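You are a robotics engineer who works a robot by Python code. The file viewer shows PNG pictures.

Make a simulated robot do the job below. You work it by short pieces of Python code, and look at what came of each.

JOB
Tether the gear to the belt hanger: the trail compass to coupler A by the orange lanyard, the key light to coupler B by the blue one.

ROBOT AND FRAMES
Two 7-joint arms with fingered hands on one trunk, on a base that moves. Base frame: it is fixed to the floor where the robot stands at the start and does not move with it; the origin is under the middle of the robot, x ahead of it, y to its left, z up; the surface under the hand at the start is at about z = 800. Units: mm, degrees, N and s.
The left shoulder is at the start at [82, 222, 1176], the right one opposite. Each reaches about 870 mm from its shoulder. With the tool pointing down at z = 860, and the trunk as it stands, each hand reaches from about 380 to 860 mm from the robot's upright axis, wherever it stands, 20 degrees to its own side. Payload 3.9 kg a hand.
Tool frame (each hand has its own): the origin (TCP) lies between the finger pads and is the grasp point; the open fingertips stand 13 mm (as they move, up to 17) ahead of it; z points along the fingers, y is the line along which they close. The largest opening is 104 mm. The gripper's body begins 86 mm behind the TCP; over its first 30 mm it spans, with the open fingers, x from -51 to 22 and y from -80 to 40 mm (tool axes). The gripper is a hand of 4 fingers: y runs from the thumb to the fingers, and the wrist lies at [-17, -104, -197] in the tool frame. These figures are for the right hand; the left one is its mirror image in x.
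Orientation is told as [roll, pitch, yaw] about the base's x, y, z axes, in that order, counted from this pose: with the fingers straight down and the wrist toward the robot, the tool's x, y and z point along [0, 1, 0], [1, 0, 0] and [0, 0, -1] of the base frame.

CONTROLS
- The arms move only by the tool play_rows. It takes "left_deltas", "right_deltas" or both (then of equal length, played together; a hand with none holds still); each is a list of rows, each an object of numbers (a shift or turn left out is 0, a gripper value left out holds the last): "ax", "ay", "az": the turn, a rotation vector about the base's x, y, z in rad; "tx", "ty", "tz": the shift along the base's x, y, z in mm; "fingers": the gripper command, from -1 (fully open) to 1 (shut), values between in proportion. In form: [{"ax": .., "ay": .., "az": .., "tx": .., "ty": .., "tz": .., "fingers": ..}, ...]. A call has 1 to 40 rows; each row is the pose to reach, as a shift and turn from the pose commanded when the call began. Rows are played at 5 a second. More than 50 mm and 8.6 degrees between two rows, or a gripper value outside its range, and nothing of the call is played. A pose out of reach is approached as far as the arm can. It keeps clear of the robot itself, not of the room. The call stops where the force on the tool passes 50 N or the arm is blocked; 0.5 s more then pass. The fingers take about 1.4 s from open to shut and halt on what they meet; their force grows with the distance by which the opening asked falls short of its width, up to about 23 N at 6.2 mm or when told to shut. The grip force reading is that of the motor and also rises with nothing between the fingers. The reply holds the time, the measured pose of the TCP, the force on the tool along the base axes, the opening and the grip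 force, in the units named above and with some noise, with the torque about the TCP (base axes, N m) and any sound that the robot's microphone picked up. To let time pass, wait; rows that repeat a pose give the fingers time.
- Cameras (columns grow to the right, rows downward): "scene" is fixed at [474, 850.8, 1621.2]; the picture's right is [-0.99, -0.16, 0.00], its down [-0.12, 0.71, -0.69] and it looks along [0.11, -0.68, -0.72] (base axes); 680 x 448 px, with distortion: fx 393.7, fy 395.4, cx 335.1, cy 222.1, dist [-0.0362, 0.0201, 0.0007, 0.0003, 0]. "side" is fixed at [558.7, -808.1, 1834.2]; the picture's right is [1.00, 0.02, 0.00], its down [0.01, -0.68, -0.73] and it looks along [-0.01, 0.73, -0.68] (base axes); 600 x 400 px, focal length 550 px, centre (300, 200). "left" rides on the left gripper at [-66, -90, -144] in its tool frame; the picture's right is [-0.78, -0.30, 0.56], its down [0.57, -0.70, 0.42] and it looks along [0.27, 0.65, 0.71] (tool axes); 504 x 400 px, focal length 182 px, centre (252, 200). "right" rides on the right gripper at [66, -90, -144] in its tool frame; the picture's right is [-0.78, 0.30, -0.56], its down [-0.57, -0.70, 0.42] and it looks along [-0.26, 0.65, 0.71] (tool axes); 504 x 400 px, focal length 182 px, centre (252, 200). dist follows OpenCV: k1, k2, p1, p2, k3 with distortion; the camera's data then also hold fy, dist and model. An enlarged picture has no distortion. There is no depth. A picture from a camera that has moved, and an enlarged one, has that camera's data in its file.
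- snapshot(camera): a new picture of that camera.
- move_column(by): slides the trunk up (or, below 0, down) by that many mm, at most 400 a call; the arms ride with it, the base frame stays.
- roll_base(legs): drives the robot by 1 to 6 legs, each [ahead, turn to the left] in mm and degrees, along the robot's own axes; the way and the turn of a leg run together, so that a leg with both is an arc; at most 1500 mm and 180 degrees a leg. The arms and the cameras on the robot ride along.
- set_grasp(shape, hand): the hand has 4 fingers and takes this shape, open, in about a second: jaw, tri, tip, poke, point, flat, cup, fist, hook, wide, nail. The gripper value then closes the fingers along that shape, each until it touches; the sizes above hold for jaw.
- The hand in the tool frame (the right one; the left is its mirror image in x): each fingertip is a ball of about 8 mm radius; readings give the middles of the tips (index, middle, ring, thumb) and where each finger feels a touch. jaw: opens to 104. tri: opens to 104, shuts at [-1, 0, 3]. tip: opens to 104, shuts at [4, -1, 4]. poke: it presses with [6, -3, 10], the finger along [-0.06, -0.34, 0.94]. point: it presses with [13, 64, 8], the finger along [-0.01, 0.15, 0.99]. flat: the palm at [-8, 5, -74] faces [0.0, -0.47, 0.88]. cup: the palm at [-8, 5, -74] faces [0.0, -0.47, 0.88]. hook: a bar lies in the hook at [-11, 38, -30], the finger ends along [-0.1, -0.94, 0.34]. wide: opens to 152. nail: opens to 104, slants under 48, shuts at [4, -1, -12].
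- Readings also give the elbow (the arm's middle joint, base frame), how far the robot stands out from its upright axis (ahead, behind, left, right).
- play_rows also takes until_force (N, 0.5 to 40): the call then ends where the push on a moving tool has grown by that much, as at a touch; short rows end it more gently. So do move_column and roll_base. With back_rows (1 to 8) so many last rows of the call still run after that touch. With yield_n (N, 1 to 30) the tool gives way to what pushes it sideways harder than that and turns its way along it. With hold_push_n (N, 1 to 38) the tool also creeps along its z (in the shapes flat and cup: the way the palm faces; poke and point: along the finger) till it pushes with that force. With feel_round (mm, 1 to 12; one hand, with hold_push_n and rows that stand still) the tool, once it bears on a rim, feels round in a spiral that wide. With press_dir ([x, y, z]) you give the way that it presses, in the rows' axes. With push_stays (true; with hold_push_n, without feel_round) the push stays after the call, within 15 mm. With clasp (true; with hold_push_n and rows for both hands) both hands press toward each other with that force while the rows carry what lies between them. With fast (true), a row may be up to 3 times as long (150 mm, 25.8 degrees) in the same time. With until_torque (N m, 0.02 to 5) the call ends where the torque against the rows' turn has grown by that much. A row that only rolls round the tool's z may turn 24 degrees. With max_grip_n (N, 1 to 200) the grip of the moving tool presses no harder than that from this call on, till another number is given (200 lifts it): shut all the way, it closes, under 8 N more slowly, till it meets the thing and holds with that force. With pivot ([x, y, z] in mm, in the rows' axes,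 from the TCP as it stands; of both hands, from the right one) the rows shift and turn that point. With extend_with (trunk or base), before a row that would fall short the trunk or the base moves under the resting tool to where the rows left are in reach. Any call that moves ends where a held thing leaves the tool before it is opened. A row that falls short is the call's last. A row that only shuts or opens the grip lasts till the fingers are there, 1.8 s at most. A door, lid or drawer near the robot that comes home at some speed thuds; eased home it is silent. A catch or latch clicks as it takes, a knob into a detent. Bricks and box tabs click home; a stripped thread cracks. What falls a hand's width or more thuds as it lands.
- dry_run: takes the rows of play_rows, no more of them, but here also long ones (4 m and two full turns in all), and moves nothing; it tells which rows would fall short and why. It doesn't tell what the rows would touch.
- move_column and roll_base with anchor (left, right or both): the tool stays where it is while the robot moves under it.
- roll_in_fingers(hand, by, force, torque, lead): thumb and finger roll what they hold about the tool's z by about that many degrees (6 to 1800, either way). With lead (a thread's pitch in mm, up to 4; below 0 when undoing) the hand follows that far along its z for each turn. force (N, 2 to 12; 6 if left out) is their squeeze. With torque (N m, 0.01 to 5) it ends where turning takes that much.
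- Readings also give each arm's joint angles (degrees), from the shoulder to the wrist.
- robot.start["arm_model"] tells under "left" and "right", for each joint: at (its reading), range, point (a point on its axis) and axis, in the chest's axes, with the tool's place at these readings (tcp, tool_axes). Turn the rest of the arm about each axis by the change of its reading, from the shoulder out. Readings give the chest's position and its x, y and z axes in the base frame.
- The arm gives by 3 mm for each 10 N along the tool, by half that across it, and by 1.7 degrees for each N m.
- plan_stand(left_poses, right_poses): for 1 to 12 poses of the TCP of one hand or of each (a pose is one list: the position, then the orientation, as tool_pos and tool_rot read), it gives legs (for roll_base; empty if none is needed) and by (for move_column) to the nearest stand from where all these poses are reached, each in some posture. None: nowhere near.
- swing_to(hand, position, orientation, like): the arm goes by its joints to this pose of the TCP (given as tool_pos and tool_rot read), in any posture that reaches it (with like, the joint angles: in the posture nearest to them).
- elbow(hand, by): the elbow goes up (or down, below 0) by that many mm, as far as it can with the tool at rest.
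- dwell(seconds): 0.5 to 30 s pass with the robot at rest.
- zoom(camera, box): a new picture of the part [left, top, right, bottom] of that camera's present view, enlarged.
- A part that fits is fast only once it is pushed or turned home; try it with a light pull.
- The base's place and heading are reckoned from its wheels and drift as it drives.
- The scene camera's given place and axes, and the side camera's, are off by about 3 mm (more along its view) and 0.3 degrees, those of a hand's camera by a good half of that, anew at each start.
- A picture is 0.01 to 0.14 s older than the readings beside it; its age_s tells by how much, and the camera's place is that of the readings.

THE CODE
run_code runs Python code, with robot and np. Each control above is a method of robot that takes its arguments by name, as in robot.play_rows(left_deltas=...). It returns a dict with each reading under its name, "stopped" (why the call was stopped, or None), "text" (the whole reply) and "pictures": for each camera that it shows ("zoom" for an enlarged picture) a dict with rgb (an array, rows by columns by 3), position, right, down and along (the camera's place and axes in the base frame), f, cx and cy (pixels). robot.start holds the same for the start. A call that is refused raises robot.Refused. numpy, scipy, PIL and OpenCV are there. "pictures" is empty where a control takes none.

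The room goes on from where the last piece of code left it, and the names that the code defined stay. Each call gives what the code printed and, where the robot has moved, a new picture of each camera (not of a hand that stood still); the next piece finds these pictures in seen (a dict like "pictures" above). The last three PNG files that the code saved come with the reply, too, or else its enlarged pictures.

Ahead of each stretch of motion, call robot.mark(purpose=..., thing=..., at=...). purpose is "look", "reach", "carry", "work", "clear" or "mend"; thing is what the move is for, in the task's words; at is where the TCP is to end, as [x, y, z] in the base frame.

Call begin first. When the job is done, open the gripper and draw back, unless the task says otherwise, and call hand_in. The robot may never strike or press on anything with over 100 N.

Request:
begin()

```text
The code runs in /workdir/runs/start0.
time: 0.0
left_tool_pos: [538.3, 238.3, 1096.8]
left_tool_rot: [0.1, 0.0, 0.0]
left_wrist_force: [-0.3, 0.0, -1.1]
left_moment: [0.01, 0.01, 0.0]
left_finger_gap: 103.8
left_grasp_force: 0.0
left_shape: jaw
left_fingertips: [[-11.8, 59.0, 3.3], [10.4, 59.7, 4.3], [34.8, 60.3, -0.6], [0.6, -60.1, 0.6]]
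left_joint angles: [35.5, 38.1, -4.8, 127.3, 38.2, -115.1, 36.0]
left_elbow: [259.1, 377.0, 1011.3]
right_tool_pos: [558.6, -229.2, 1145.9]
right_tool_rot: [0.0, 0.0, -0.1]
right_wrist_force: [-0.3, -0.1, -0.3]
right_moment: [0.02, 0.01, 0.02]
right_finger_gap: 103.3
right_grasp_force: 0.0
right_shape: jaw
right_fingertips: [[11.7, 59.4, 2.3], [-11.0, 59.6, 3.9], [-35.3, 58.9, -0.5], [-0.6, -60.0, 0.5]]
right_joint angles: [75.0, 89.3, -52.0, 125.3, 79.6, -77.1, 57.8]
right_elbow: [200.5, -476.9, 1256.1]
trunk travel left (down, up): [-625.0, 315.0]
robot x, y, heading: [-2.3, 0.2, 0.1]
stands out: [635.0, 235.0, 453.0, 548.0]
chest position: [0.7, -0.0, 1172.6]
chest axes: [[1.0, 0.0, -0.0002], [0.0, 1.0, 0.0], [0.0002, 0.0, 1.0]]
at 0 s; pictures: scene, right, left, side
```

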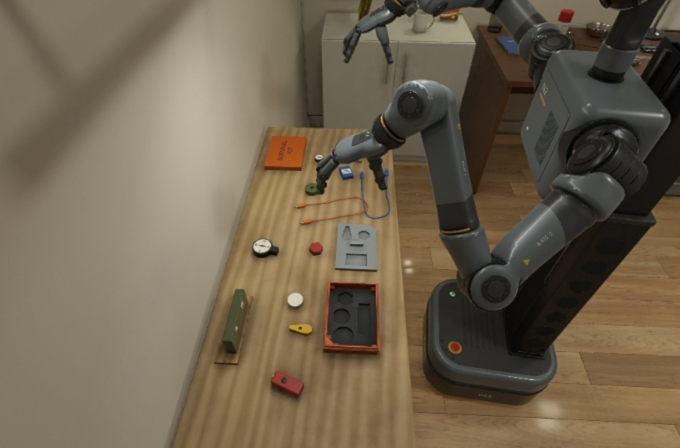

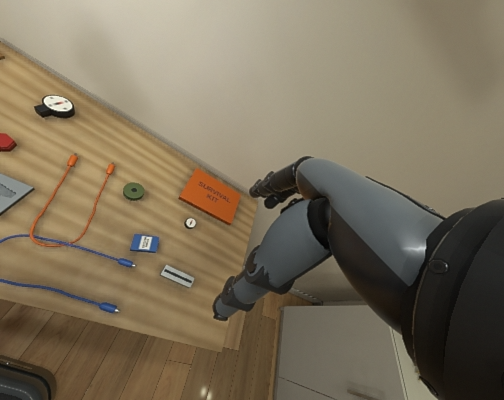

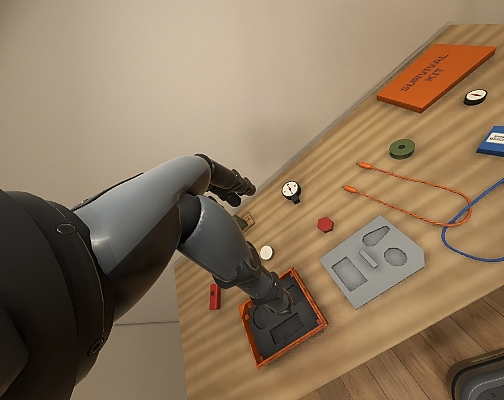

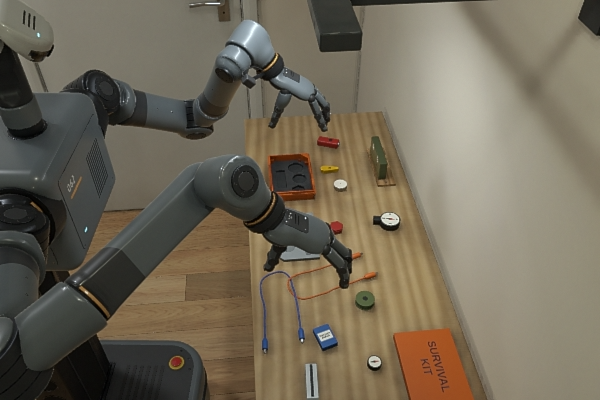

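```python
from PIL import Image
import os
print(robot.start.keys())
print(robot.start['arm_model'])
def show(p,name):
    Image.fromarray(p['rgb']).save(name)
r=robot.zoom(camera='scene',box=[200,270,340,410]); print(r['text']); print({k:v for k,v in r['pictures']['zoom'].items() if k!='rgb'}, r['pictures']['zoom']['rgb'].shape)
z1=r['pictures']['zoom']
r=robot.zoom(camera='scene',box=[240,160,400,280]); z2=r['pictures']['zoom']
r=robot.zoom(camera='side',box=[300,120,420,240]); z3=r['pictures']['zoom']
```

```text
dict_keys(['stopped', 'text', 'time', 'left_tool_pos', 'left_tool_rot', 'left_wrist_force', 'left_moment', 'left_finger_gap', 'left_grasp_force', 'left_shape', 'left_fingertips', 'left_joint angles', 'left_elbow', 'right_tool_pos', 'right_tool_rot', 'right_wrist_force', 'right_moment', 'right_finger_gap', 'right_grasp_force', 'right_shape', 'right_fingertips', 'right_joint angles', 'right_elbow', 'trunk travel left (down, up)', 'robot x, y, heading', 'stands out', 'chest position', 'chest axes', 'pictures', 'arm_model'])
{'left': {'at': [35.5, 38.07, -4.85, 127.29, 38.22, -115.06, 36.02], 'range': [[-66.0, 170.0], [-23.0, 147.0], [-147.0, 147.0], [2.0, 144.0], [-164.0, 164.0], [-115.0, 115.0], [-172.0, 172.0]], 'point': [[69.8, 153.6, 0.1], [81.7, 221.9, 3.7], [128.8, 271.0, -50.2], [263.3, 378.3, -160.9], [327.2, 329.3, -81.5], [432.7, 255.6, 120.9], [465.8, 255.6, 77.0]], 'axis': [[0.0001, -0.9553, -0.2955], [0.814, -0.1716, 0.5549], [-0.5426, -0.5653, 0.6213], [0.1376, -0.7895, -0.5982], [-0.3305, 0.5327, -0.7791], [-0.4696, -0.8088, -0.3538], [-0.6017, -0.0001, 0.7987]], 'slides': [False, False, False, False, False, False, False], 'tcp': [537.1, 238.8, -75.7], 'tool_axes': [[0.0, 1.0, 0.0], [1.0, 0.0, -0.0002], [-0.0002, 0.0, -1.0]]}, 'right': {'at': [74.98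, 89.32, -52.01, 125.32, 79.62, -77.12, 57.82], 'range': [[-66.0, 170.0], [-23.0, 147.0], [-147.0, 147.0], [2.0, 144.0], [-164.0, 164.0], [-115.0, 115.0], [-172.0, 172.0]], 'point': [[69.8, -153.5, 0.1], [89.6, -218.5, 14.6], [115.3, -299.4, 32.4], [201.6, -477.9, 83.3], [284.0, -404.6, 108.3], [453.1, -246.5, 170.9], [486.2, -246.5, 127.0]], 'axis': [[-0.0001, -0.9553, 0.2955], [-0.259, -0.2854, -0.9227], [0.2963, -0.9328, 0.2054], [-0.3617, 0.0894, 0.928], [0.5499, 0.8242, 0.135], [0.6753, -0.5339, 0.5088], [0.6016, -0.0002, -0.7988]], 'slides': [False, False, False, False, False, False, False], 'tcp': [557.5, -229.6, -25.6], 'tool_axes': [[0.0014, 1.0, 0.0008], [1.0, -0.0014, -0.0002], [-0.0002, 0.0008, -1.0]]}}
3.18 times; it has an f, cx and cy of its own
{'position': array([ 474. ,  850.8, 1621.2]), 'right': array([-0.9865, -0.1635,  0.    ]), 'down': array([-0.1182,  0.7132, -0.6909]), 'along': array([ 0.113 , -0.6816, -0.723 ]), 'f': 1252.6, 'cx': 549.1, 'cy': -151.9, 'age_s': 0.04} (449, 680, 3)
at 0 s; pictures: 002_zoom.png, 003_zoom.png, 004_zoom.png
```

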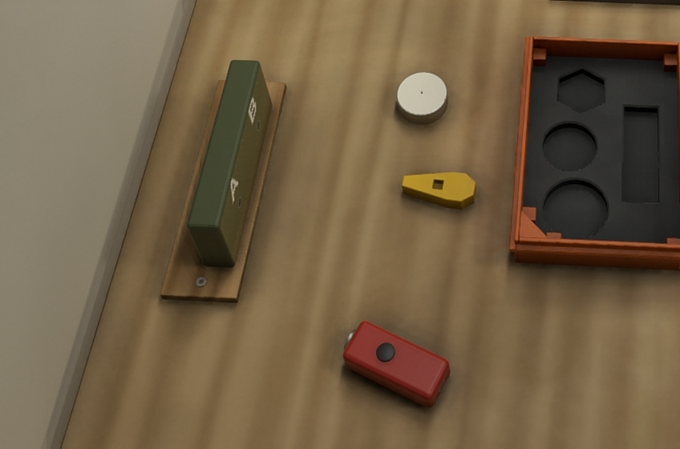

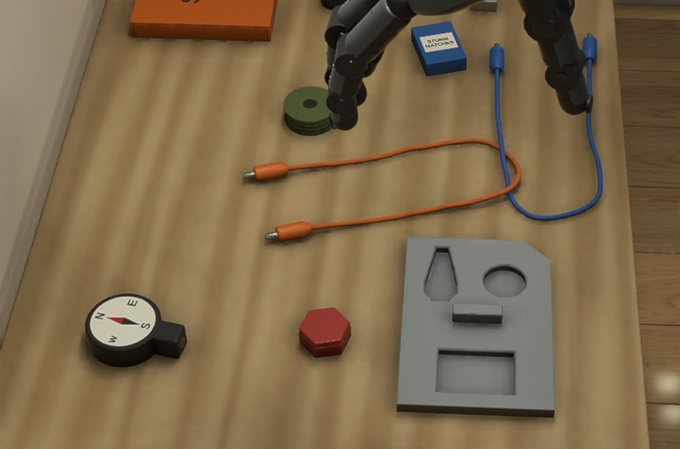

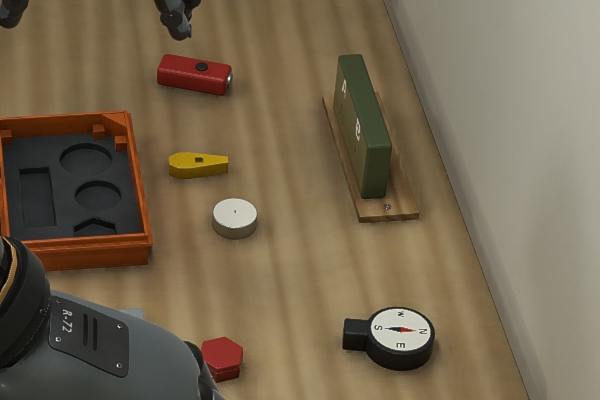

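```python
def Z(cam,cx,cy,w=None):
    if cam=='scene': W,H=680,448
    elif cam=='side': W,H=600,400
    else: W,H=504,400
    if w is None: w=W/6
    h=w*H/W
    r=robot.zoom(camera=cam,box=[cx-w/2,cy-h/2,cx+w/2,cy+h/2])
    return r['pictures']['zoom']
def info(p): return {k:(np.round(v,4).tolist() if isinstance(v,np.ndarray) else v) for k,v in p.items() if k!='rgb'}
zs_h=Z('scene',237,325,80); print(info(zs_h))
zs_c=Z('scene',270,245,70); print(info(zs_c))
zs_k=Z('scene',288,383,70); print(info(zs_k))
```

```text
{'position': [474.0, 850.8, 1621.2], 'right': [-0.9865, -0.1635, 0.0], 'down': [-0.1182, 0.7132, -0.6909], 'along': [0.113, -0.6816, -0.723], 'f': 3309.7, 'cx': 1169.5, 'cy': -641.0, 'age_s': 0.04}
{'position': [474.0, 850.8, 1621.2], 'right': [-0.9865, -0.1635, 0.0], 'down': [-0.1182, 0.7132, -0.6909], 'along': [0.113, -0.6816, -0.723], 'f': 3809.5, 'cx': 971.0, 'cy': 3.7, 'age_s': 0.04}
{'position': [474.0, 850.8, 1621.2], 'right': [-0.9865, -0.1635, 0.0], 'down': [-0.1182, 0.7132, -0.6909], 'along': [0.113, -0.6816, -0.723], 'f': 3771.4, 'cx': 794.2, 'cy': -1318.5, 'age_s': 0.04}
at 0 s; pictures: 005_zoom.png, 006_zoom.png, 007_zoom.png
```

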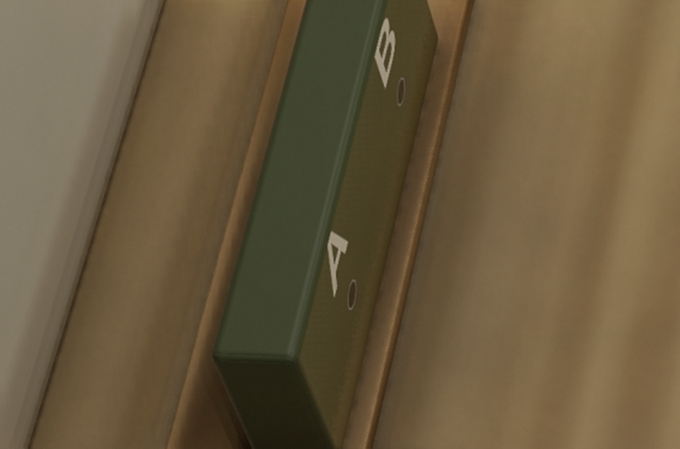

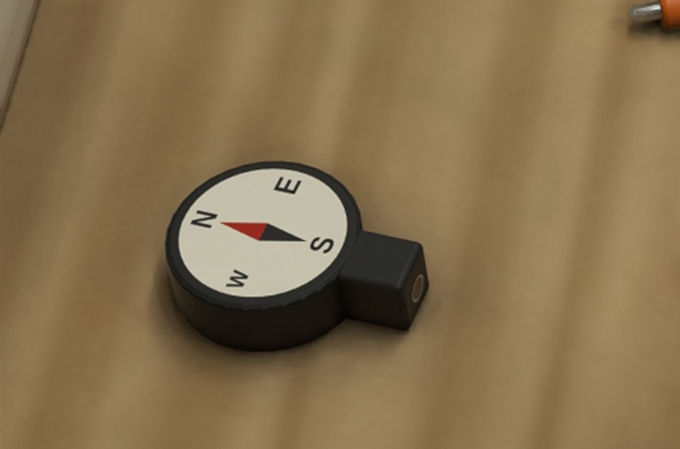

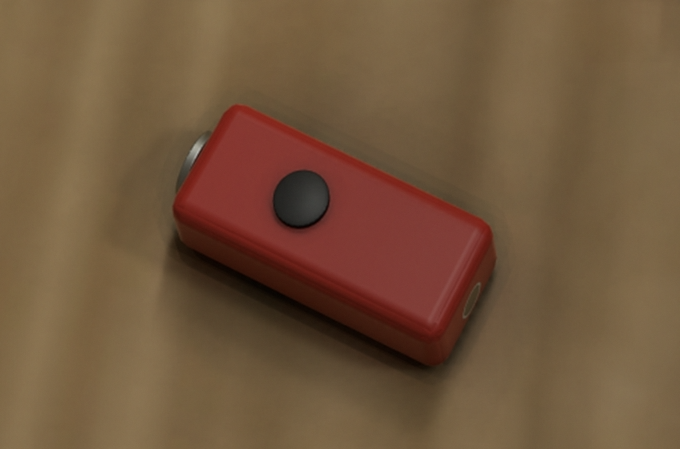

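```python
zs_o=Z('scene',310,213,60); print(info(zs_o))
zd_o=Z('side',360,265,80); print(info(zd_o))
zd_b=Z('side',283,338,80); print(info(zd_b))
```

```text
{'position': [474.0, 850.8, 1621.2], 'right': [-0.9865, -0.1635, 0.0], 'down': [-0.1182, 0.7132, -0.6909], 'along': [0.113, -0.6816, -0.723], 'f': 4455.9, 'cx': 624.1, 'cy': 327.1, 'age_s': 0.04}
{'position': [558.7, -808.1, 1834.2], 'right': [0.9999, 0.0171, 0.0], 'down': [0.0117, -0.6821, -0.7312], 'along': [-0.0125, 0.7311, -0.6822], 'f': 4116.1, 'cx': -149.4, 'cy': -286.9, 'age_s': 0.09}
{'position': [558.7, -808.1, 1834.2], 'right': [0.9999, 0.0171, 0.0], 'down': [0.0117, -0.6821, -0.7312], 'along': [-0.0125, 0.7311, -0.6822], 'f': 4116.1, 'cx': 427.3, 'cy': -833.7, 'age_s': 0.09}
at 0 s; pictures: 008_zoom.png, 009_zoom.png, 010_zoom.png
```

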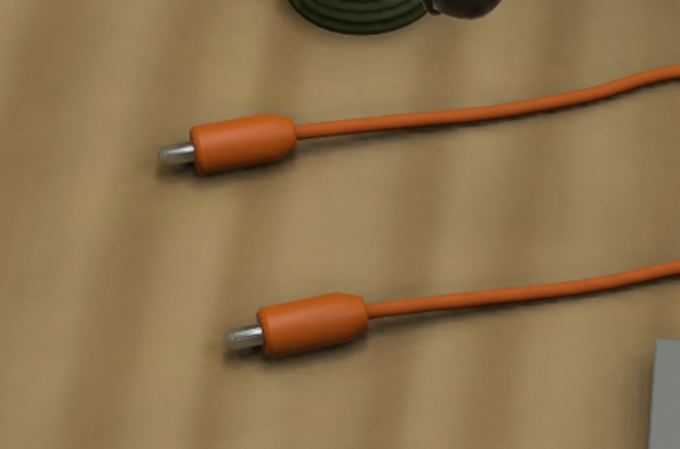

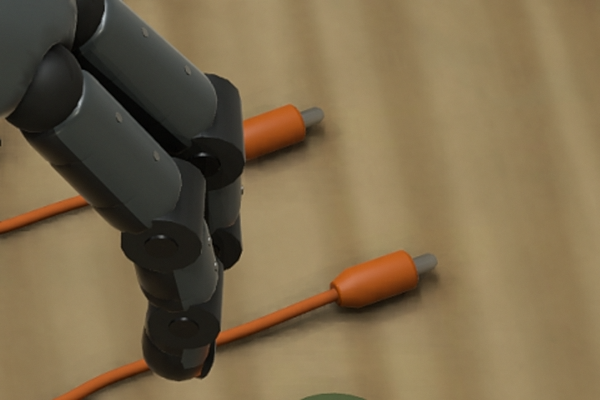

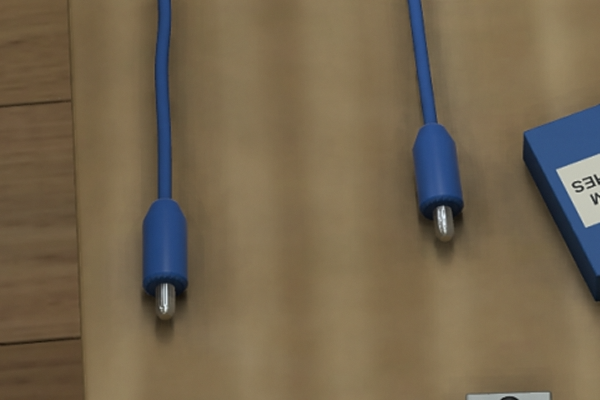

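```python
zd_h=Z('side',380,160,90); print(info(zd_h))
zd_c=Z('side',387,221,60); print(info(zd_c))
zd_k=Z('side',329,142,60); print(info(zd_k))
```

```text
{'position': [558.7, -808.1, 1834.2], 'right': [0.9999, 0.0171, 0.0], 'down': [0.0117, -0.6821, -0.7312], 'along': [-0.0125, 0.7311, -0.6822], 'f': 3663.3, 'cx': -233.3, 'cy': 466.7, 'age_s': 0.09}
{'position': [558.7, -808.1, 1834.2], 'right': [0.9999, 0.0171, 0.0], 'down': [0.0117, -0.6821, -0.7312], 'along': [-0.0125, 0.7311, -0.6822], 'f': 5495.0, 'cx': -570.0, 'cy': -10.0, 'age_s': 0.09}
{'position': [558.7, -808.1, 1834.2], 'right': [0.9999, 0.0171, 0.0], 'down': [0.0117, -0.6821, -0.7312], 'along': [-0.0125, 0.7311, -0.6822], 'f': 5495.0, 'cx': 10.0, 'cy': 780.0, 'age_s': 0.09}
at 0 s; pictures: 011_zoom.png, 012_zoom.png, 013_zoom.png
```

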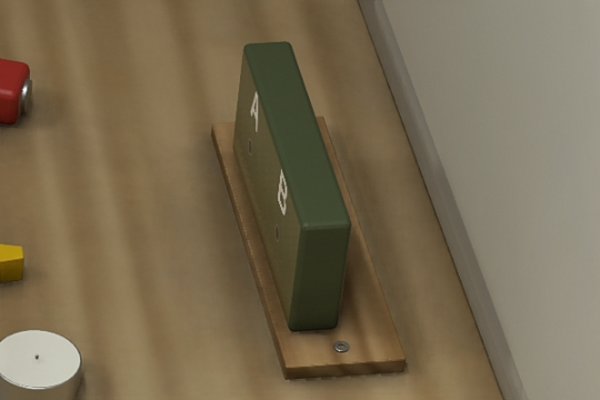

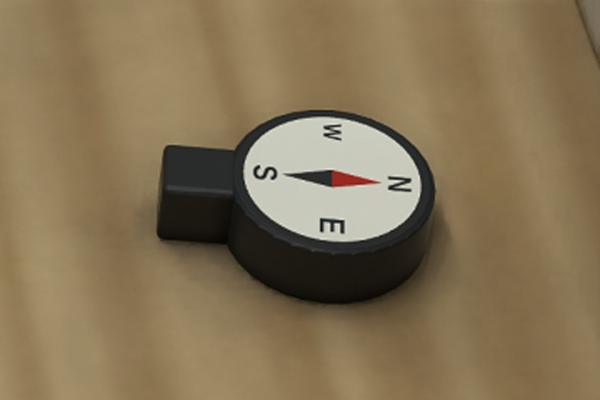

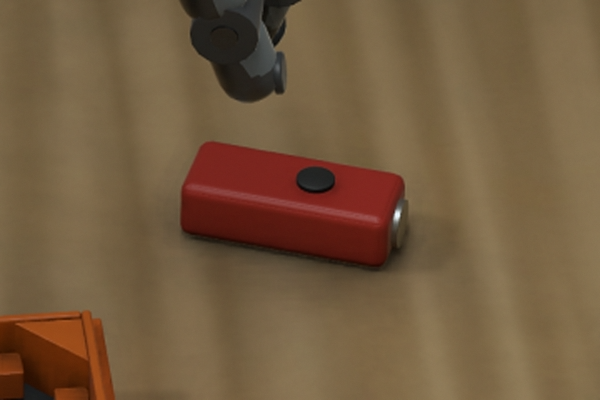

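```python
np.set_printoptions(precision=1,suppress=True,linewidth=160)
import cv2
def ray(p,u,v):
    if p.get('dist') is not None:
        K=np.array([[p['f'],0,p['cx']],[0,p.get('fy',p['f']),p['cy']],[0,0,1]])
        x,y=cv2.undistortPoints(np.array([[[u,v]]],float),K,np.array(p['dist'],float))[0,0]
    else:
        x,y=(u-p['cx'])/p['f'],(v-p['cy'])/p['f']
    d=np.array(p['along'])+x*np.array(p['right'])+y*np.array(p['down'])
    return np.array(p['position'],float),d/np.linalg.norm(d)
def tri(*obs):
    A=np.zeros((3,3));b=np.zeros(3);R=[]
    for p,u,v in obs:
        o,d=ray(p,u,v);M=np.eye(3)-np.outer(d,d);A+=M;b+=M@o;R.append((o,M))
    X=np.linalg.solve(A,b)
    return X,np.array([np.linalg.norm(M@(X-o)) for o,M in R])
def onz(p,u,v,z):
    o,d=ray(p,u,v);return o+d*(z-o[2])/d[2]
def proj(p,X):
    d=np.array(X,float)-np.array(p['position']);z=d@np.array(p['along'])
    x,y=d@np.array(p['right'])/z,d@np.array(p['down'])/z
    if p.get('dist') is not None:
        K=np.array([[p['f'],0,p['cx']],[0,p.get('fy',p['f']),p['cy']],[0,0,1]])
        return cv2.projectPoints(np.array([[x,y,1.0]]),np.zeros(3),np.zeros(3),K,np.array(p['dist'],float))[0][0,0]
    return np.array([p['cx']+p['f']*x,p['cy']+p['f']*y])
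print('A',tri((zs_h,352,294),(zd_h,250,147)))
print('B',tri((zs_h,401.5,91.5),(zd_h,277,233)))
print('compass centre',tri((zs_c,263,231.5),(zd_c,332,178)))
print('compass N tip',tri((zs_c,219,223),(zd_c,382,182)))
print('compass S tip',tri((zs_c,308,241),(zd_c,282,174)))
print('key btn',tri((zs_k,301,197),(zd_k,316,178)))
print('orange far tip',tri((zs_o,160,156),(zd_o,437,260)))
print('orange far front',tri((zs_o,194,151),(zd_o,412,267)))
print('orange far back',tri((zs_o,296,132),(zd_o,335,294)))
print('orange near tip',tri((zs_o,225,340),(zd_o,324,113)))
for n,u,v in [('b1 tip',165,319),('b1 back',165,200),('b2 tip',445,240),('b2 back',431,126)]:
    print(n,onz(zd_b,u,v,807))
print(info(robot.start['pictures']['scene']))
print(info(robot.start['pictures']['left']))
print(info(robot.start['pictures']['right']))
```

```text
A (array([750.6, 474. , 834.4]), array([0.4, 0.4]))
B (array([757.3, 414.4, 834.4]), array([0.3, 0.3]))
compass centre (array([777.3, 212.1, 819. ]), array([0.3, 0.3]))
compass N tip (array([790.2, 211. , 818.8]), array([0.3, 0.3]))
compass S tip (array([764.2, 213.3, 818.9]), array([0.2, 0.2]))
key btn (array([629.6, 551.5, 819.6]), array([0.3, 0.3]))
orange far tip (array([732.1,  40.4, 805.6]), array([0.1, 0.1]))
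orange far front (array([723.8,  37.3, 805.7]), array([0.2, 0.2]))
orange far back (array([698.6,  25.9, 805.7]), array([0., 0.]))
orange near tip (array([700.2, 102.6, 805.4]), array([0., 0.]))
b1 tip [ 474.2 -183.9  807. ]
b1 back [ 471.8 -145.3  807. ]
b2 tip [ 552.6 -157.1  807. ]
b2 back [ 548.  -118.9  807. ]
{'position': [474.0, 850.8, 1621.2], 'right': [-0.9865, -0.1635, 0.0], 'down': [-0.1182, 0.7132, -0.6909], 'along': [0.113, -0.6816, -0.723], 'f': 393.7, 'cx': 335.1, 'cy': 222.1, 'fy': 395.4, 'dist': [-0.0362, 0.0201, 0.0007, 0.0003, 0.0], 'model': 'radial', 'age_s': 0.04}
{'position': [448.0, 173.1, 1241.2], 'right': [-0.2962, -0.7763, -0.5565], 'down': [-0.7024, 0.5719, -0.4238], 'along': [0.6472, 0.2653, -0.7146], 'f': 182.0, 'cx': 252.0, 'cy': 200.0, 'age_s': 0.023}
{'position': [467.2, -163.8, 1291.9], 'right': [0.2966, -0.7757, 0.557], 'down': [-0.7026, -0.5723, -0.4229], 'along': [0.6468, -0.2659, -0.7148], 'f': 182.0, 'cx': 252.0, 'cy': 200.0, 'age_s': 0.049}
at 0 s; pictures: none, as the robot has not moved
```

```python
def topmap(p,x0,x1,y0,y1,z=803,s=1.5):
    # picture: up = +x, left = +y
    xs=np.arange(x1,x0,-1/s); ys=np.arange(y1,y0,-1/s)
    X,Y=np.meshgrid(xs,ys,indexing='ij')
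    d=np.stack([X,Y,np.full_like(X,z)],-1)-np.array(p['position'])
    zz=d@np.array(p['along']); x=d@np.array(p['right'])/zz; y=d@np.array(p['down'])/zz
    if p.get('dist') is not None:
        k1,k2,p1,p2,k3=p['dist']; r2=x*x+y*y; f=1+k1*r2+k2*r2*r2
        x,y=x*f+2*p1*x*y+p2*(r2+2*x*x), y*f+p1*(r2+2*y*y)+2*p2*x*y
    u=p['cx']+p['f']*x; v=p['cy']+p.get('fy',p['f'])*y
    u[zz<0]=-1
    im=cv2.remap(np.ascontiguousarray(p['rgb']),u.astype(np.float32),v.astype(np.float32),cv2.INTER_CUBIC)
    return im
def grid(im,x0,x1,y0,y1,s,step=50):
    im=im.copy()
    for x in range(int(np.ceil(x0/step))*step,x1,step):
        r=int((x1-x)*s); cv2.line(im,(0,r),(im.shape[1],r),(255,255,255),1) if x%100==0 else None; cv2.putText(im,str(x),(2,r-2),0,0.4,(255,255,0),1)
    for y in range(int(np.ceil(y0/step))*step,y1,step):
        c=int((y1-y)*s); cv2.line(im,(c,0),(c,im.shape[0]),(255,255,255),1) if y%100==0 else None; cv2.putText(im,str(y),(c+2,12),0,0.4,(255,255,0),1)
    return im
def mosaic(ps,x0,x1,y0,y1,z=803,s=1.5):
    out=None
    for p in ps:
        im=topmap(p,x0,x1,y0,y1,z,s)
        m=topmap({**p,'rgb':np.full_like(p['rgb'],255)},x0,x1,y0,y1,z,s)[...,0]>250
        if out is None: out=im
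        else: out[m]=im[m]
    return out
sc=robot.start['pictures']['scene']
zz=[sc]
for cx,cy in [(330,190),(300,260),(290,350),(340,300)]:
    zz.append(Z('scene',cx,cy,190))
im=mosaic(zz,400,900,-300,700,803,1.4)
Image.fromarray(grid(im,400,900,-300,700,1.4)).save('map.png')
```

```text
at 0 s; pictures: map.png
```

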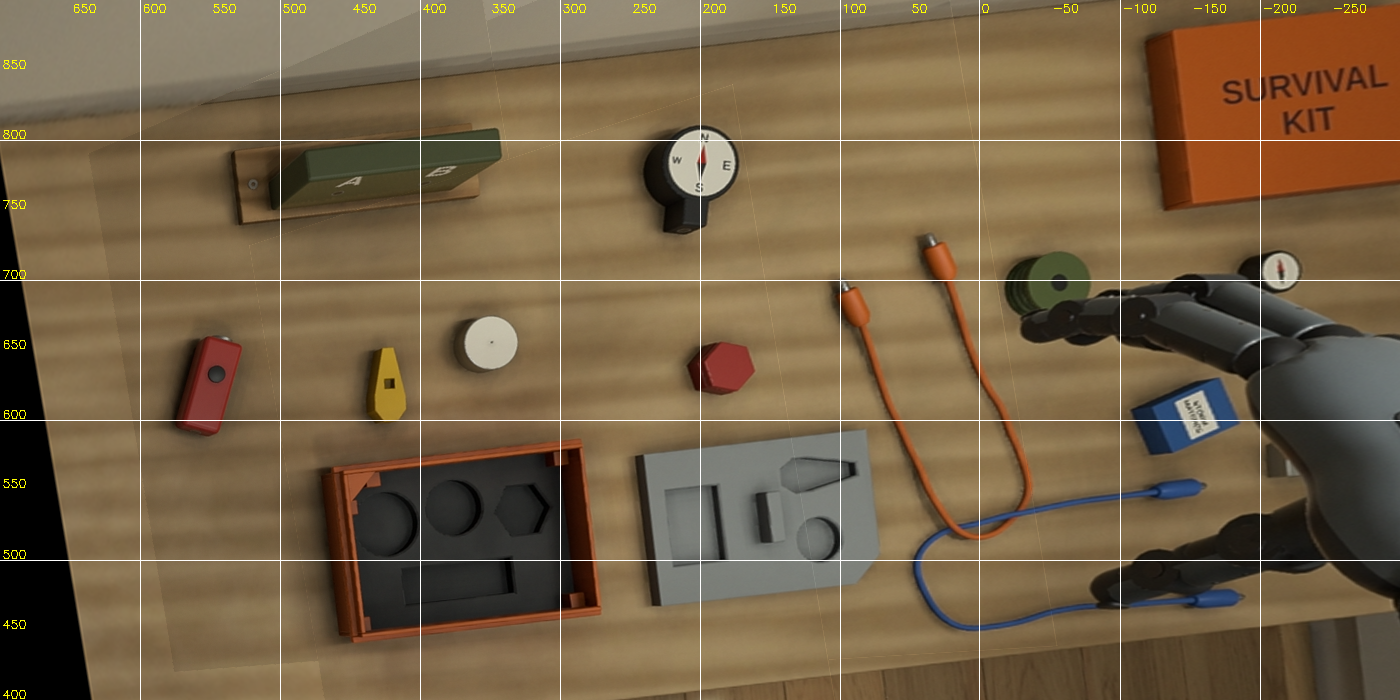

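```python
za=Z('scene',480,330,240)
zb=Z('side',170,330,240)
zc=Z('right',130,300,260)
```

```text
Traceback (most recent call last):
  File "code7", line 2, in <module>
    zb=Z('side',170,330,240)
  File "code2", line 7, in Z
    r=robot.zoom(camera=cam,box=[cx-w/2,cy-h/2,cx+w/2,cy+h/2])
Refused: 410.0 is not a number from 0 to 400
at 0 s; pictures: 018_zoom.png
```

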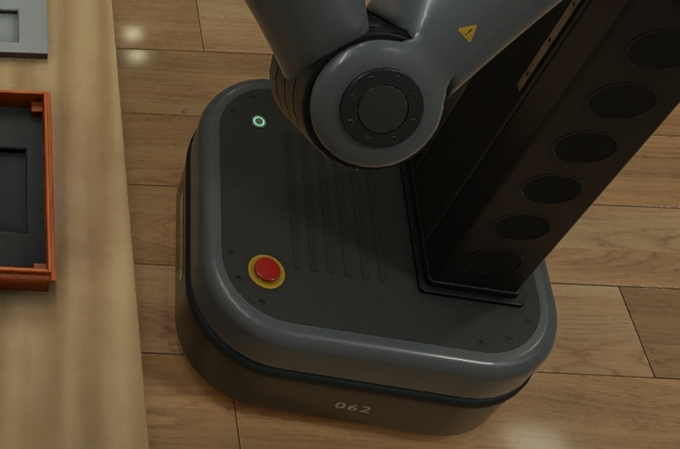

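```python
def Z(cam,cx,cy,w=None):
    if cam=='scene': W,H=680,448
    elif cam=='side': W,H=600,400
    else: W,H=504,400
    if w is None: w=W/6
    h=w*H/W
    cx=min(max(cx,w/2+.01),W-w/2-.01); cy=min(max(cy,h/2+.01),H-h/2-.01)
    r=robot.zoom(camera=cam,box=[float(cx-w/2),float(cy-h/2),float(cx+w/2),float(cy+h/2)])
    return r['pictures']['zoom']
zb=Z('side',170,330,240)
zc=Z('right',130,300,260)
zd=Z('left',380,320,250)
sd=robot.start['pictures']['side']
print('estop',tri((sc,455,347),(sd,176,363)))
for u,v in [(394,130),(401,260),(414,440)]: print('edge',onz(sc,u,v,800))
for u,v in [(266,128),(222,270),(172,446)]: print('back',onz(sc,u,v,800))
for u,v in [(246,118),(255,398),(384,112),(485,398)]: print('side edge',onz(sd,u,v,800))
```

```text
estop (array([145. , 116.3, 250.9]), array([0.5, 0.5]))
edge [ 463.2 -425.5  800. ]
edge [407.8 184.3 800. ]
edge [361.1 614.9 800. ]
back [ 937.6 -360.7  800. ]
back [863.8 293.3 800. ]
back [811.1 700.9 800. ]
side edge [355.7 691.9 800. ]
side edge [ 460.1 -278.9  800. ]
side edge [812.1 734.6 800. ]
side edge [ 917.8 -271.1  800. ]
at 0 s; pictures: 019_zoom.png, 020_zoom.png, 021_zoom.png
```

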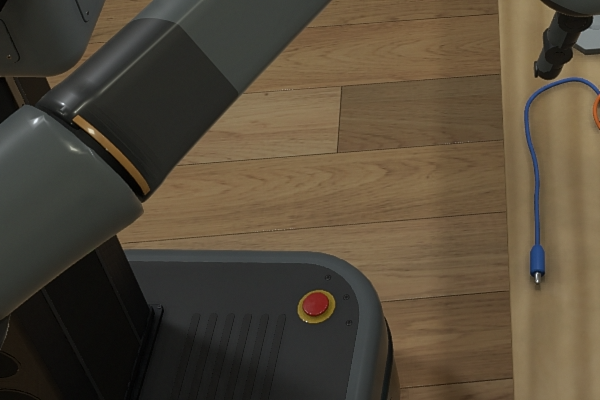

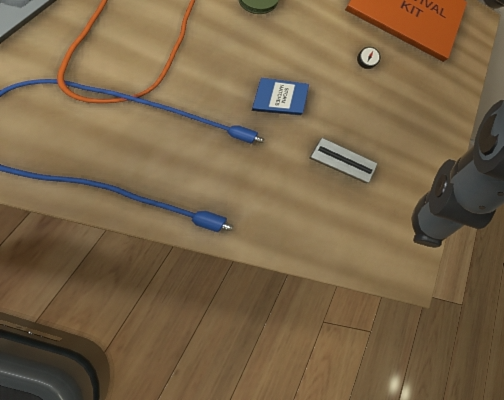

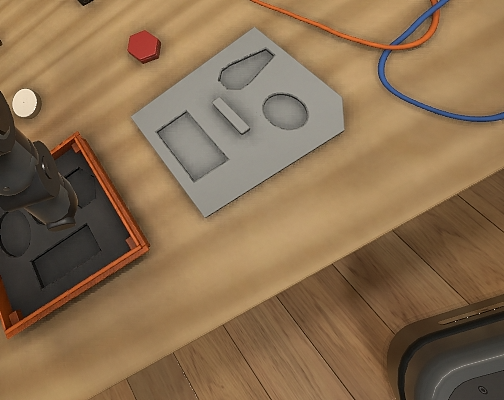

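```python
za=Z('right',52,240,70)
zb=Z('side',292,288,50)
zc=Z('scene',364,205,50)
```

```text
at 0 s; pictures: 022_zoom.png, 023_zoom.png, 024_zoom.png
```

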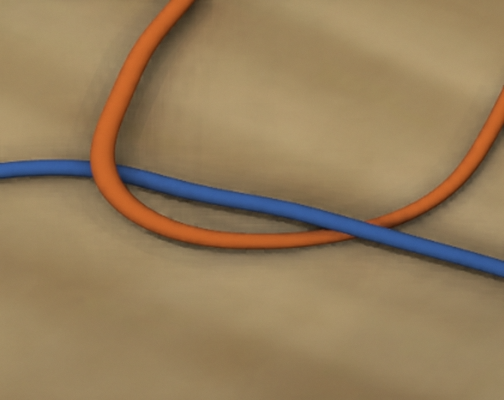

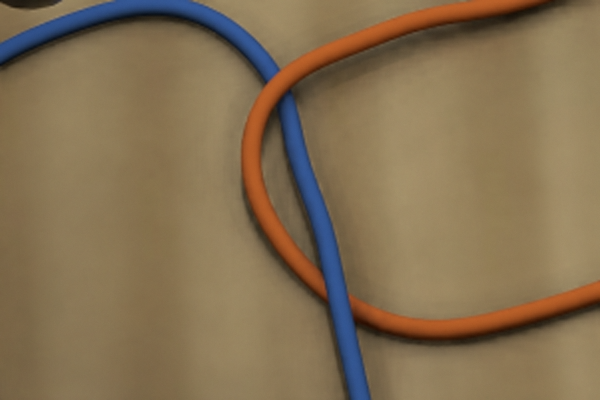

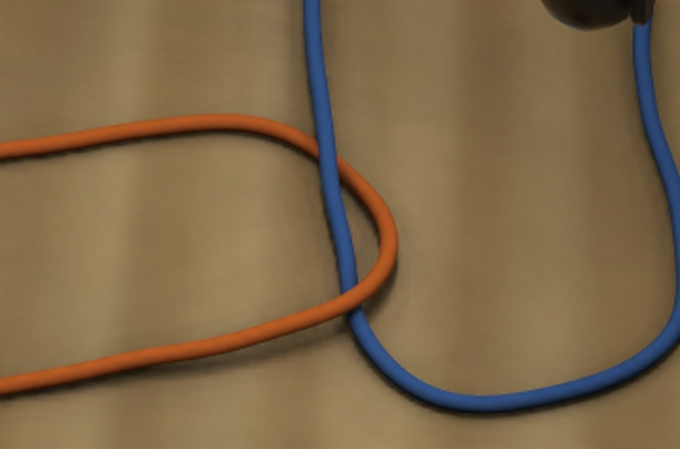

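```python
za=Z('side',305,255,130)
zb=Z('side',300,100,110)
zc=Z('scene',352,165,110)
```

```text
at 0 s; pictures: 025_zoom.png, 026_zoom.png, 027_zoom.png
```

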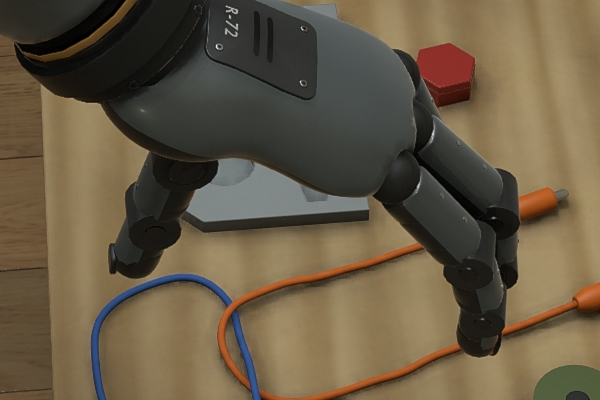

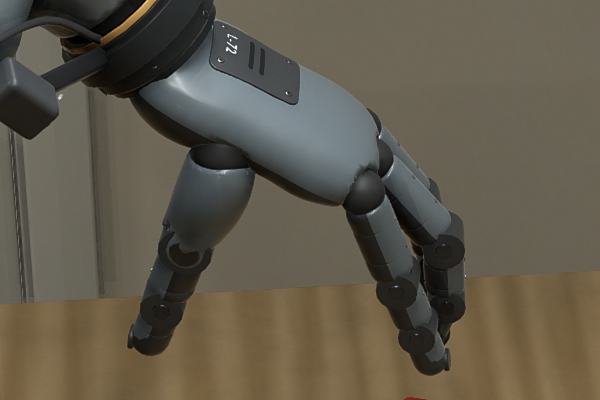

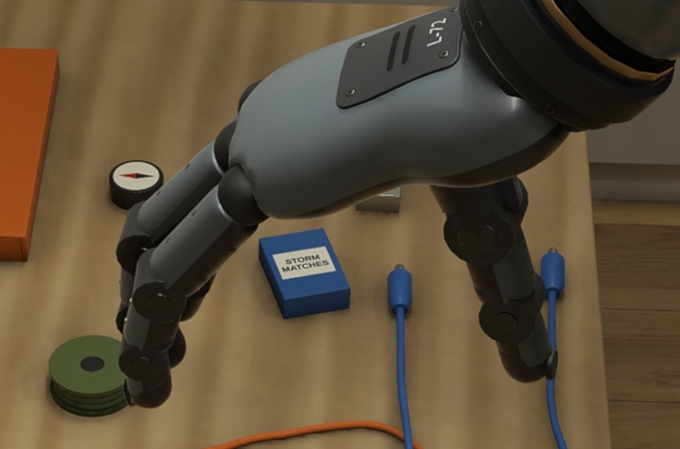

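```python
robot.mark(purpose='reach',thing='orange lanyard',at=[682,93,808])
r=robot.set_grasp(shape='tip',hand='right'); print(r['text'])
za=Z('side',305,255,130)
zb=Z('scene',365,35,110)
```

```text
time: 0.9
left_tool_pos: [538.2, 238.3, 1096.8]
left_tool_rot: [0.1, 0.0, 0.0]
left_wrist_force: [-0.3, 0.4, 0.7]
left_moment: [0.04, 0.02, -0.02]
left_finger_gap: 103.8
left_grasp_force: 0.1
left_shape: jaw
left_fingertips: [[-11.8, 59.0, 3.3], [10.4, 59.7, 4.3], [34.8, 60.3, -0.6], [0.6, -60.1, 0.6]]
left_joint angles: [35.5, 38.1, -4.8, 127.3, 38.2, -115.1, 36.0]
left_elbow: [259.1, 377.0, 1011.3]
right_tool_pos: [558.5, -229.1, 1145.9]
right_tool_rot: [0.0, 0.0, -0.1]
right_wrist_force: [-0.6, 0.4, -0.1]
right_moment: [0.0, -0.02, 0.04]
right_finger_gap: 98.4
right_grasp_force: 0.0
right_shape: tip
right_fingertips: [[11.9, 57.2, 3.0], [-10.6, -3.0, -41.4], [-30.3, -7.1, -49.6], [-0.6, -60.0, 0.5]]
right_joint angles: [75.0, 89.3, -52.0, 125.3, 79.6, -77.1, 57.8]
right_elbow: [200.5, -476.9, 1256.1]
trunk travel left (down, up): [-625.0, 315.0]
robot x, y, heading: [-2.3, 0.2, 0.1]
stands out: [625.0, 235.0, 453.0, 548.0]
chest position: [0.7, -0.0, 1172.6]
chest axes: [[1.0, 0.0, -0.0001], [0.0, 1.0, 0.0], [0.0001, 0.0, 1.0]]
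at 1 s; pictures: scene, right, side, 029_zoom.png, 030_zoom.png
```

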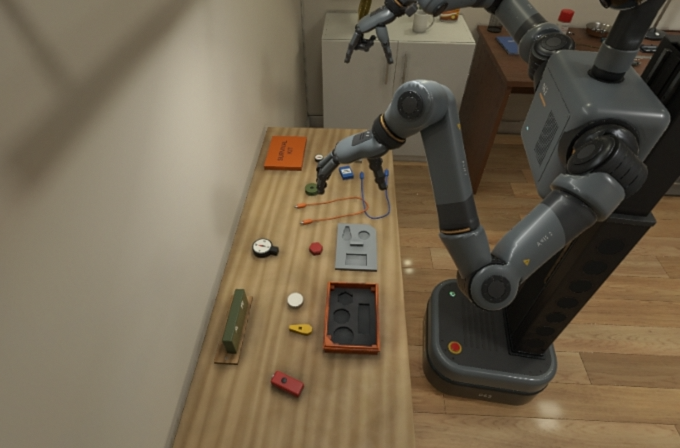

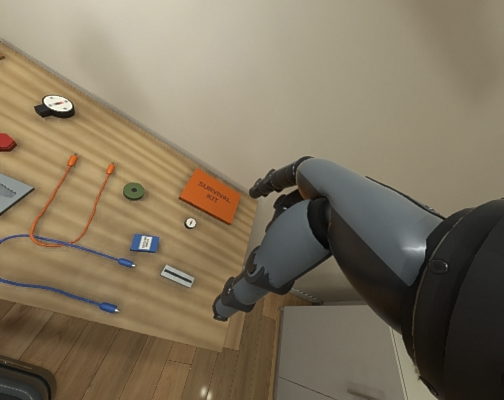

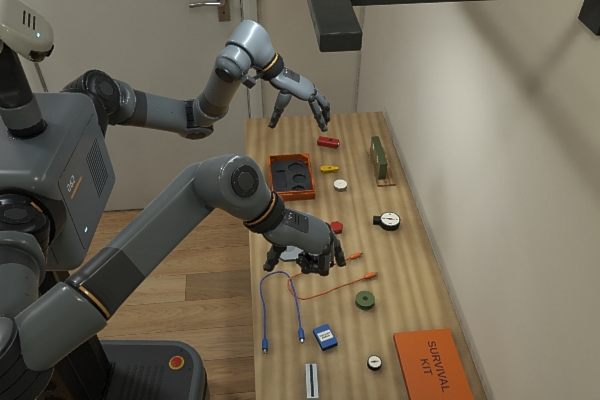

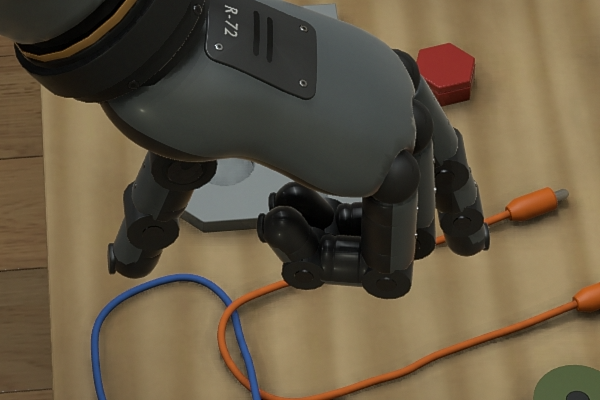

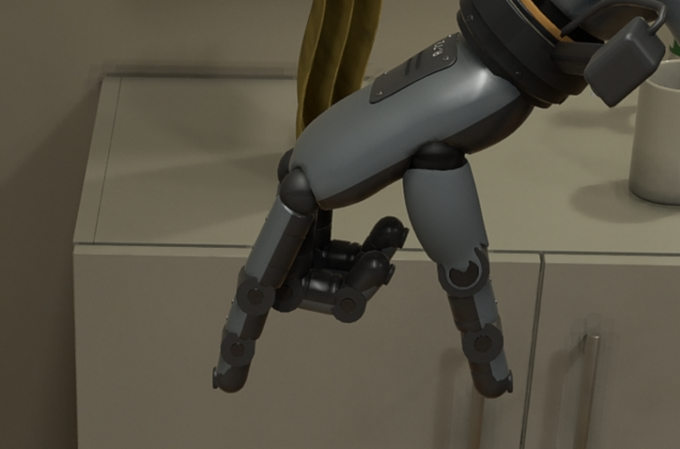

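```python
from scipy.spatial.transform import Rotation as Rot
from scipy.optimize import least_squares
R0=np.array([[0,1,0],[1,0,0],[0,0,-1.]]).T
def Rof(rpy): return Rot.from_euler('xyz',rpy,degrees=True).as_matrix()@R0
def rpyof(R): return Rot.from_matrix(R@R0.T).as_euler('xyz',degrees=True)
print('hanger top front-left',tri((zs_h,298,359),(zd_h,245,44)))
print('hanger top back-left',tri((zs_h,214,357),(zd_h,289,42)))
print('hanger top front-right',onz(zd_h,301,226,866),'back',onz(zd_h,350,225,866))
# ring finger joints
Rr=Rof(r['right_tool_rot']);Pr=np.array(r['right_tool_pos'])
def on_tool_x(p,u,v,xt):
    o,d=ray(p,u,v);o=Rr.T@(o-Pr);d=Rr.T@d;return o+d*(xt-o[0])/d[0]
print('ring DIP',on_tool_x(za,303,275,-40),'ring PIP',on_tool_x(za,388,280,-42),'ring tip',on_tool_x(za,277,225,-30.3))
print('mid DIP',on_tool_x(zb,350,306,-3),'mid PIP',on_tool_x(zb,285,296,-3),'mid tip',on_tool_x(zb,374,269,-10.6))
print('idx tip',on_tool_x(zb,232,377,11.9),'thumb tip',on_tool_x(zb,491,379,-0.6))
print('cam box',on_tool_x(zb,622,70,66),on_tool_x(zb,608,106,66),on_tool_x(zb,665,45,66),on_tool_x(zb,585,75,66))
for u,v in [(425,350),(428,380),(450,398),(520,404),(550,385)]: print('base',onz(sc,u,v,20))
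for u,v in [(428,320),(432,355),(460,372),(520,380),(552,366),(433,290),(450,280)]: print('base top',onz(sc,u,v,235))
# gear
print('compass socket',[onz(zs_c,418,289,z) for z in (808,809,810,811)])
print('compass neck top corners',tri((zs_c,405,283),(zd_c,166,147)),tri((zs_c,422,243),(zd_c,162,188)))
print('compass neck bottom',onz(zs_c,410,330,799.5),onz(zd_c,157,239,799.5))
print('key socket',[onz(zs_k,472,300,z) for z in (808,809,810,811)])
print('key top corners',tri((zs_k,436,333),(zd_k,204,143)),tri((zs_k,490,228),(zd_k,183,187)),tri((zs_k,176,209),(zd_k,402,174)),tri((zs_k,236,106),(zd_k,386,220)))
```

```text
hanger top front-left (array([747.6, 507.6, 865.5]), array([0.2, 0.2]))
hanger top back-left (array([767.8, 510.3, 865. ]), array([0.3, 0.3]))
hanger top front-right [761.1 380.3 866. ] back [781.6 381.4 866. ]
ring DIP [-40.   -0.3 -36.8] ring PIP [-42.   27.7 -37.3] ring tip [-30.3  -9.1 -50.5]
mid DIP [ -3.    7.  -25.8] mid PIP [ -3.   36.5 -28.3] mid tip [-10.6  -2.1 -39.7]
idx tip [11.9 57.6  3.6] thumb tip [ -0.6 -59.1   1.4]
cam box [  66.   -98.8 -151.6] [  66.   -95.2 -138.4] [  66.  -113.8 -161.3] [  66.   -84.9 -149.1]
base [217.7  27.1  20. ]
base [204.1 156.4  20. ]
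base [117.2 215.1  20. ]
base [-155.2  195.    20. ]
base [-288.    98.7   20. ]
base top [241.7   9.2 235. ]
base top [226.3 153.3 235. ]
base top [126.7 202.2 235. ]
base top [-83.2 198.1 235. ]
base top [-207.   126.7  235. ]
base top [ 221.6 -136.4  235. ]
base top [ 149.2 -199.6  235. ]
compass socket [array([733.6, 216.3, 808. ]), array([733.3, 217.1, 809. ]), array([733. , 217.9, 810. ]), array([732.7, 218.7, 811. ])]
compass neck top corners (array([734.4, 223.1, 818.6]), array([0.1, 0.1])) (array([732.9, 208.4, 818.3]), array([0.6, 0.6]))
compass neck bottom [734.7 224.2 799.5] [732.7 208.  799.5]
key socket [array([590.9, 562.4, 808. ]), array([590.8, 562.8, 809. ]), array([590.6, 563.1, 810. ]), array([590.5, 563.5, 811. ])]
key top corners (array([595.4, 573.2, 816.4]), array([0.2, 0.2])) (array([588.9, 550.2, 816.6]), array([0.3, 0.3])) (array([655.9, 557.4, 817. ]), array([0., 0.])) (array([649.7, 533.7, 817.1]), array([0.6, 0.6]))
at 1 s; pictures: none, as the robot has not moved
```

```python
AM=robot.start['arm_model']
def fk(hand,q):
    m=AM[hand];R=np.eye(3);t=np.zeros(3);pts=[]
    for i in range(7):
        p=np.array(m['point'][i]);a=np.array(m['axis'][i]);a=a/np.linalg.norm(a)
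        pts.append(R@p+t)
        Ri=Rot.from_rotvec(a*np.radians(q[i]-m['at'][i])).as_matrix()
        t=R@(p-Ri@p)+t;R=R@Ri
    return R@np.array(m['tcp'])+t,R@np.array(m['tool_axes']).T,pts
def ik(hand,P,R,stand,q0,w=0.02):
    x,y,h,zc=stand;Rb=Rot.from_euler('z',h,degrees=True).as_matrix()
    Pl=Rb.T@(np.array(P)-[x,y,zc]);Rl=Rb.T@R
    rg=np.array(AM[hand]['range']);mid=rg.mean(1);hw=(rg[:,1]-rg[:,0])/2
    def f(q):
        p,Rq,_=fk(hand,q)
        return np.r_[p-Pl,300*Rot.from_matrix(Rq@Rl.T).as_rotvec(),3*((q-mid)/hw)**3,w*0.1*(q-q0)]
    s=least_squares(f,np.clip(q0,rg[:,0]+1,rg[:,1]-1),bounds=(rg[:,0],rg[:,1]),max_nfev=60)
    e=np.linalg.norm(s.fun[:6]);pts=fk(hand,s.x)[2]
    return s.x,e,Rb@pts[3]+[x,y,zc]
LEAN=45
def Rplug(head,lean=LEAN): return Rof([-lean,0,90+head])
RP=[('O1',(682,94,808),23),('top',(520,0,1270),10),('lay',(700,280,1250),6),('A',(738,473,834),6.4),('O2',(680,280,808),0),('comp',(721,217,810),-5),('b',(550,-135,808),-83),('top',(500,-50,1280),-60),('lay',(545,575,1270),-10),('B',(745,413,834),6.4),('b1',(520,580,808),-15),('key',(577,567,810),-15)]
LP=[('comp',(780,212,812),[0,0,-95]),('key',(640,550,812),[0,0,-105])]
for stand in [(145,200,6,1172),(145,200,6,1100),(130,180,15,1120),(130,130,20,1120)]:
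    print(stand);q=np.array(AM['right']['at'])
    for n,P,h in RP:
        q,e,el=ik('right',P,Rplug(h),stand,q);print('  ',n,round(e,1),q.round(0),el.round(0))
    q=np.array(AM['left']['at'])
    for n,P,o in LP:
        q,e,el=ik('left',P,Rof(o),stand,q);print('  L',n,round(e,1),q.round(0),el.round(0))
```

```text
(145, 200, 6, 1172)
   O1 0.0 [ 38.  77. -77. 106. -20.  17.  17.] [ 386. -263. 1122.]
   top 0.1 [119. 137. -85. 130. -36.  68.  94.] [ 177. -283. 1226.]
   lay 0.0 [110.  67. -76.  98. -74.  47. 136.] [ 468. -152. 1332.]
   A 0.1 [  56.    8.  -56.   63. -142.   34.  136.] [ 494.   38. 1024.]
   O2 0.1 [  12.   20.  -29.  103. -151.   47.  114.] [333. -85. 906.]
   comp 0.0 [  12.   24.  -23.  101. -145.   46.  112.] [ 337. -110.  915.]
   b 54.5 [ -41.  -23.   22.  136. -164.   37.  109.] [ 83.  86. 943.]
   top 29.6 [-66.  96. 125. 128. -84.  94. 172.] [ 212. -290. 1272.]
   lay 256.8 [-37. 147.  86. 114. -73.  31. 172.] [ 366. -146. 1394.]
   B 254.0 [ -66.  147.   62.  115. -116.    2.  172.] [ 429. -167. 1312.]
   b1 390.9 [-66. 147.  71. 126. -97.  13. 172.] [ 429. -165. 1316.]
   key 379.6 [-66. 147.  69. 123. -99.  12. 172.] [ 429. -165. 1315.]
  L comp 0.0 [ 68.  12. -54.  44.  95. -70. -69.] [ 482.  435. 1081.]
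  L key 0.0 [ 44.  64. -50.  82. 114. -82. -93.] [ 344.  673. 1101.]
(145, 200, 6, 1100)
   O1 0.1 [ 14.  73. -30. 127.  91. -35. -88.] [ 337. -274. 1012.]
   top 0.1 [126. 127. -63. 130. 149. -74. -59.] [ 214. -287. 1182.]
   lay 0.0 [102.  60. -53. 110.  91. -64. -23.] [ 491. -136. 1238.]
   A 0.0 [ 66.  16. -76.  83.  25. -40.  -5.] [520.  21. 994.]
   O2 0.0 [ 31.  39. -60. 120.  11. -51. -15.] [ 420. -143.  908.]
   comp 0.0 [ 26.  43. -51. 119.  16. -49. -20.] [ 401. -168.  911.]
   b 0.1 [-31.  12. -14. 140. -38. -73.  -6.] [111. -73. 843.]
   top 33.6 [ 121.  -23.   51.  118.  -90. -115. -106.] [ 424.  218. 1212.]
   lay 35.5 [ 161.  -23. -130.    8.  164.  -72.  -20.] [ 303.  256. 1258.]
   B 0.2 [ 134.   -5. -143.   90.  164.   26.  -48.] [ 436.  187. 1254.]
   b1 0.1 [ 88. -16. -99.  75.  25. -73.  48.] [ 463.  188. 1052.]
   key 0.0 [ 84. -11. -97.  74.  21. -68.  43.] [ 481.  163. 1041.]
  L comp 0.0 [ 71.  19. -55.  56.  98. -73. -60.] [ 488.  466. 1035.]
  L key 0.0 [ 49.  71. -50.  88. 120. -85. -88.] [ 338.  685. 1067.]
(130, 180, 15, 1120)
   O1 0.0 [ 15.  87. -49. 112. -34.  19.  35.] [ 382. -278. 1091.]
   top 0.1 [122. 137. -76. 123. -39.  77. 105.] [ 239. -292. 1175.]
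   lay 0.0 [111.  73. -73.  94. -74.  56. 136.] [ 486. -144. 1285.]
   A 0.1 [  54.   18.  -47.   72. -144.   43.  140.] [516.  28. 978.]
   O2 0.1 [  11.   25.  -21.  112. -152.   55.  122.] [ 368. -100.  864.]
   comp 0.0 [   9.   30.  -14.  110. -146.   53.  120.] [ 365. -126.  873.]
   b 60.5 [ -41.   34.   29.  144. -164.   74.  172.] [ 130. -216.  942.]
   top 26.7 [-21. 105.  92. 118. -90. 115. 172.] [ 324. -280. 1225.]
   lay 239.0 [-39. 147.  87. 106. -76.  38. 172.] [ 407. -127. 1339.]
   B 190.8 [ -66.  147.   61.  108. -112.    5.  172.] [ 468. -138. 1260.]
   b1 347.8 [-66. 147.  72. 119. -94.  16. 172.] [ 467. -136. 1264.]
   key 332.9 [-66. 147.  70. 116. -95.  16. 172.] [ 467. -136. 1264.]
  L comp 17.3 [ 81.  -4. -45.  21.  91. -76. -79.] [ 443.  370. 1081.]
  L key 38.9 [  80.   19. -115.    2.  164. -104. -123.] [ 433.  489. 1070.]
(130, 130, 20, 1120)
   O1 0.0 [ 18.  90. -55. 117. -26.  10.  31.] [ 423. -305. 1106.]
   top 0.1 [123. 136. -72. 126. -42.  76. 115.] [ 283. -330. 1178.]
   lay 0.0 [112.  71. -73.  93. -79.  57. 142.] [ 515. -153. 1288.]
   A 0.1 [  57.   17.  -48.   67. -146.   43.  145.] [533.  23. 990.]
   O2 0.1 [  12.   23.  -21.  111. -158.   57.  128.] [ 393. -115.  862.]
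   comp 0.1 [   9.   26.  -13.  111. -153.   55.  125.] [ 386. -141.  866.]
   b 83.9 [ -40.   32.   29.  144. -164.   78.  172.] [ 164. -254.  932.]
   top 57.4 [-63. 105. 133. 118. -90. 115. 172.] [ 346. -312. 1239.]
   lay 260.3 [-42. 147.  87. 104. -78.  38. 172.] [ 440. -151. 1332.]
   B 198.0 [ -66.  147.   61.  106. -110.    7.  172.] [ 495. -158. 1260.]
   b1 365.8 [-66. 147.  71. 116. -92.  17. 172.] [ 493. -155. 1264.]
   key 349.3 [-66. 147.  69. 113. -93.  16. 172.] [ 494. -155. 1263.]
  L comp 29.0 [ 82.  -5. -45.  21.  91. -78. -82.] [ 425.  344. 1082.]
  L key 8.1 [  81.   18.  -92.    2.  139. -104. -125.] [ 412.  453. 1083.]
at 1 s; pictures: none, as the robot has not moved
```

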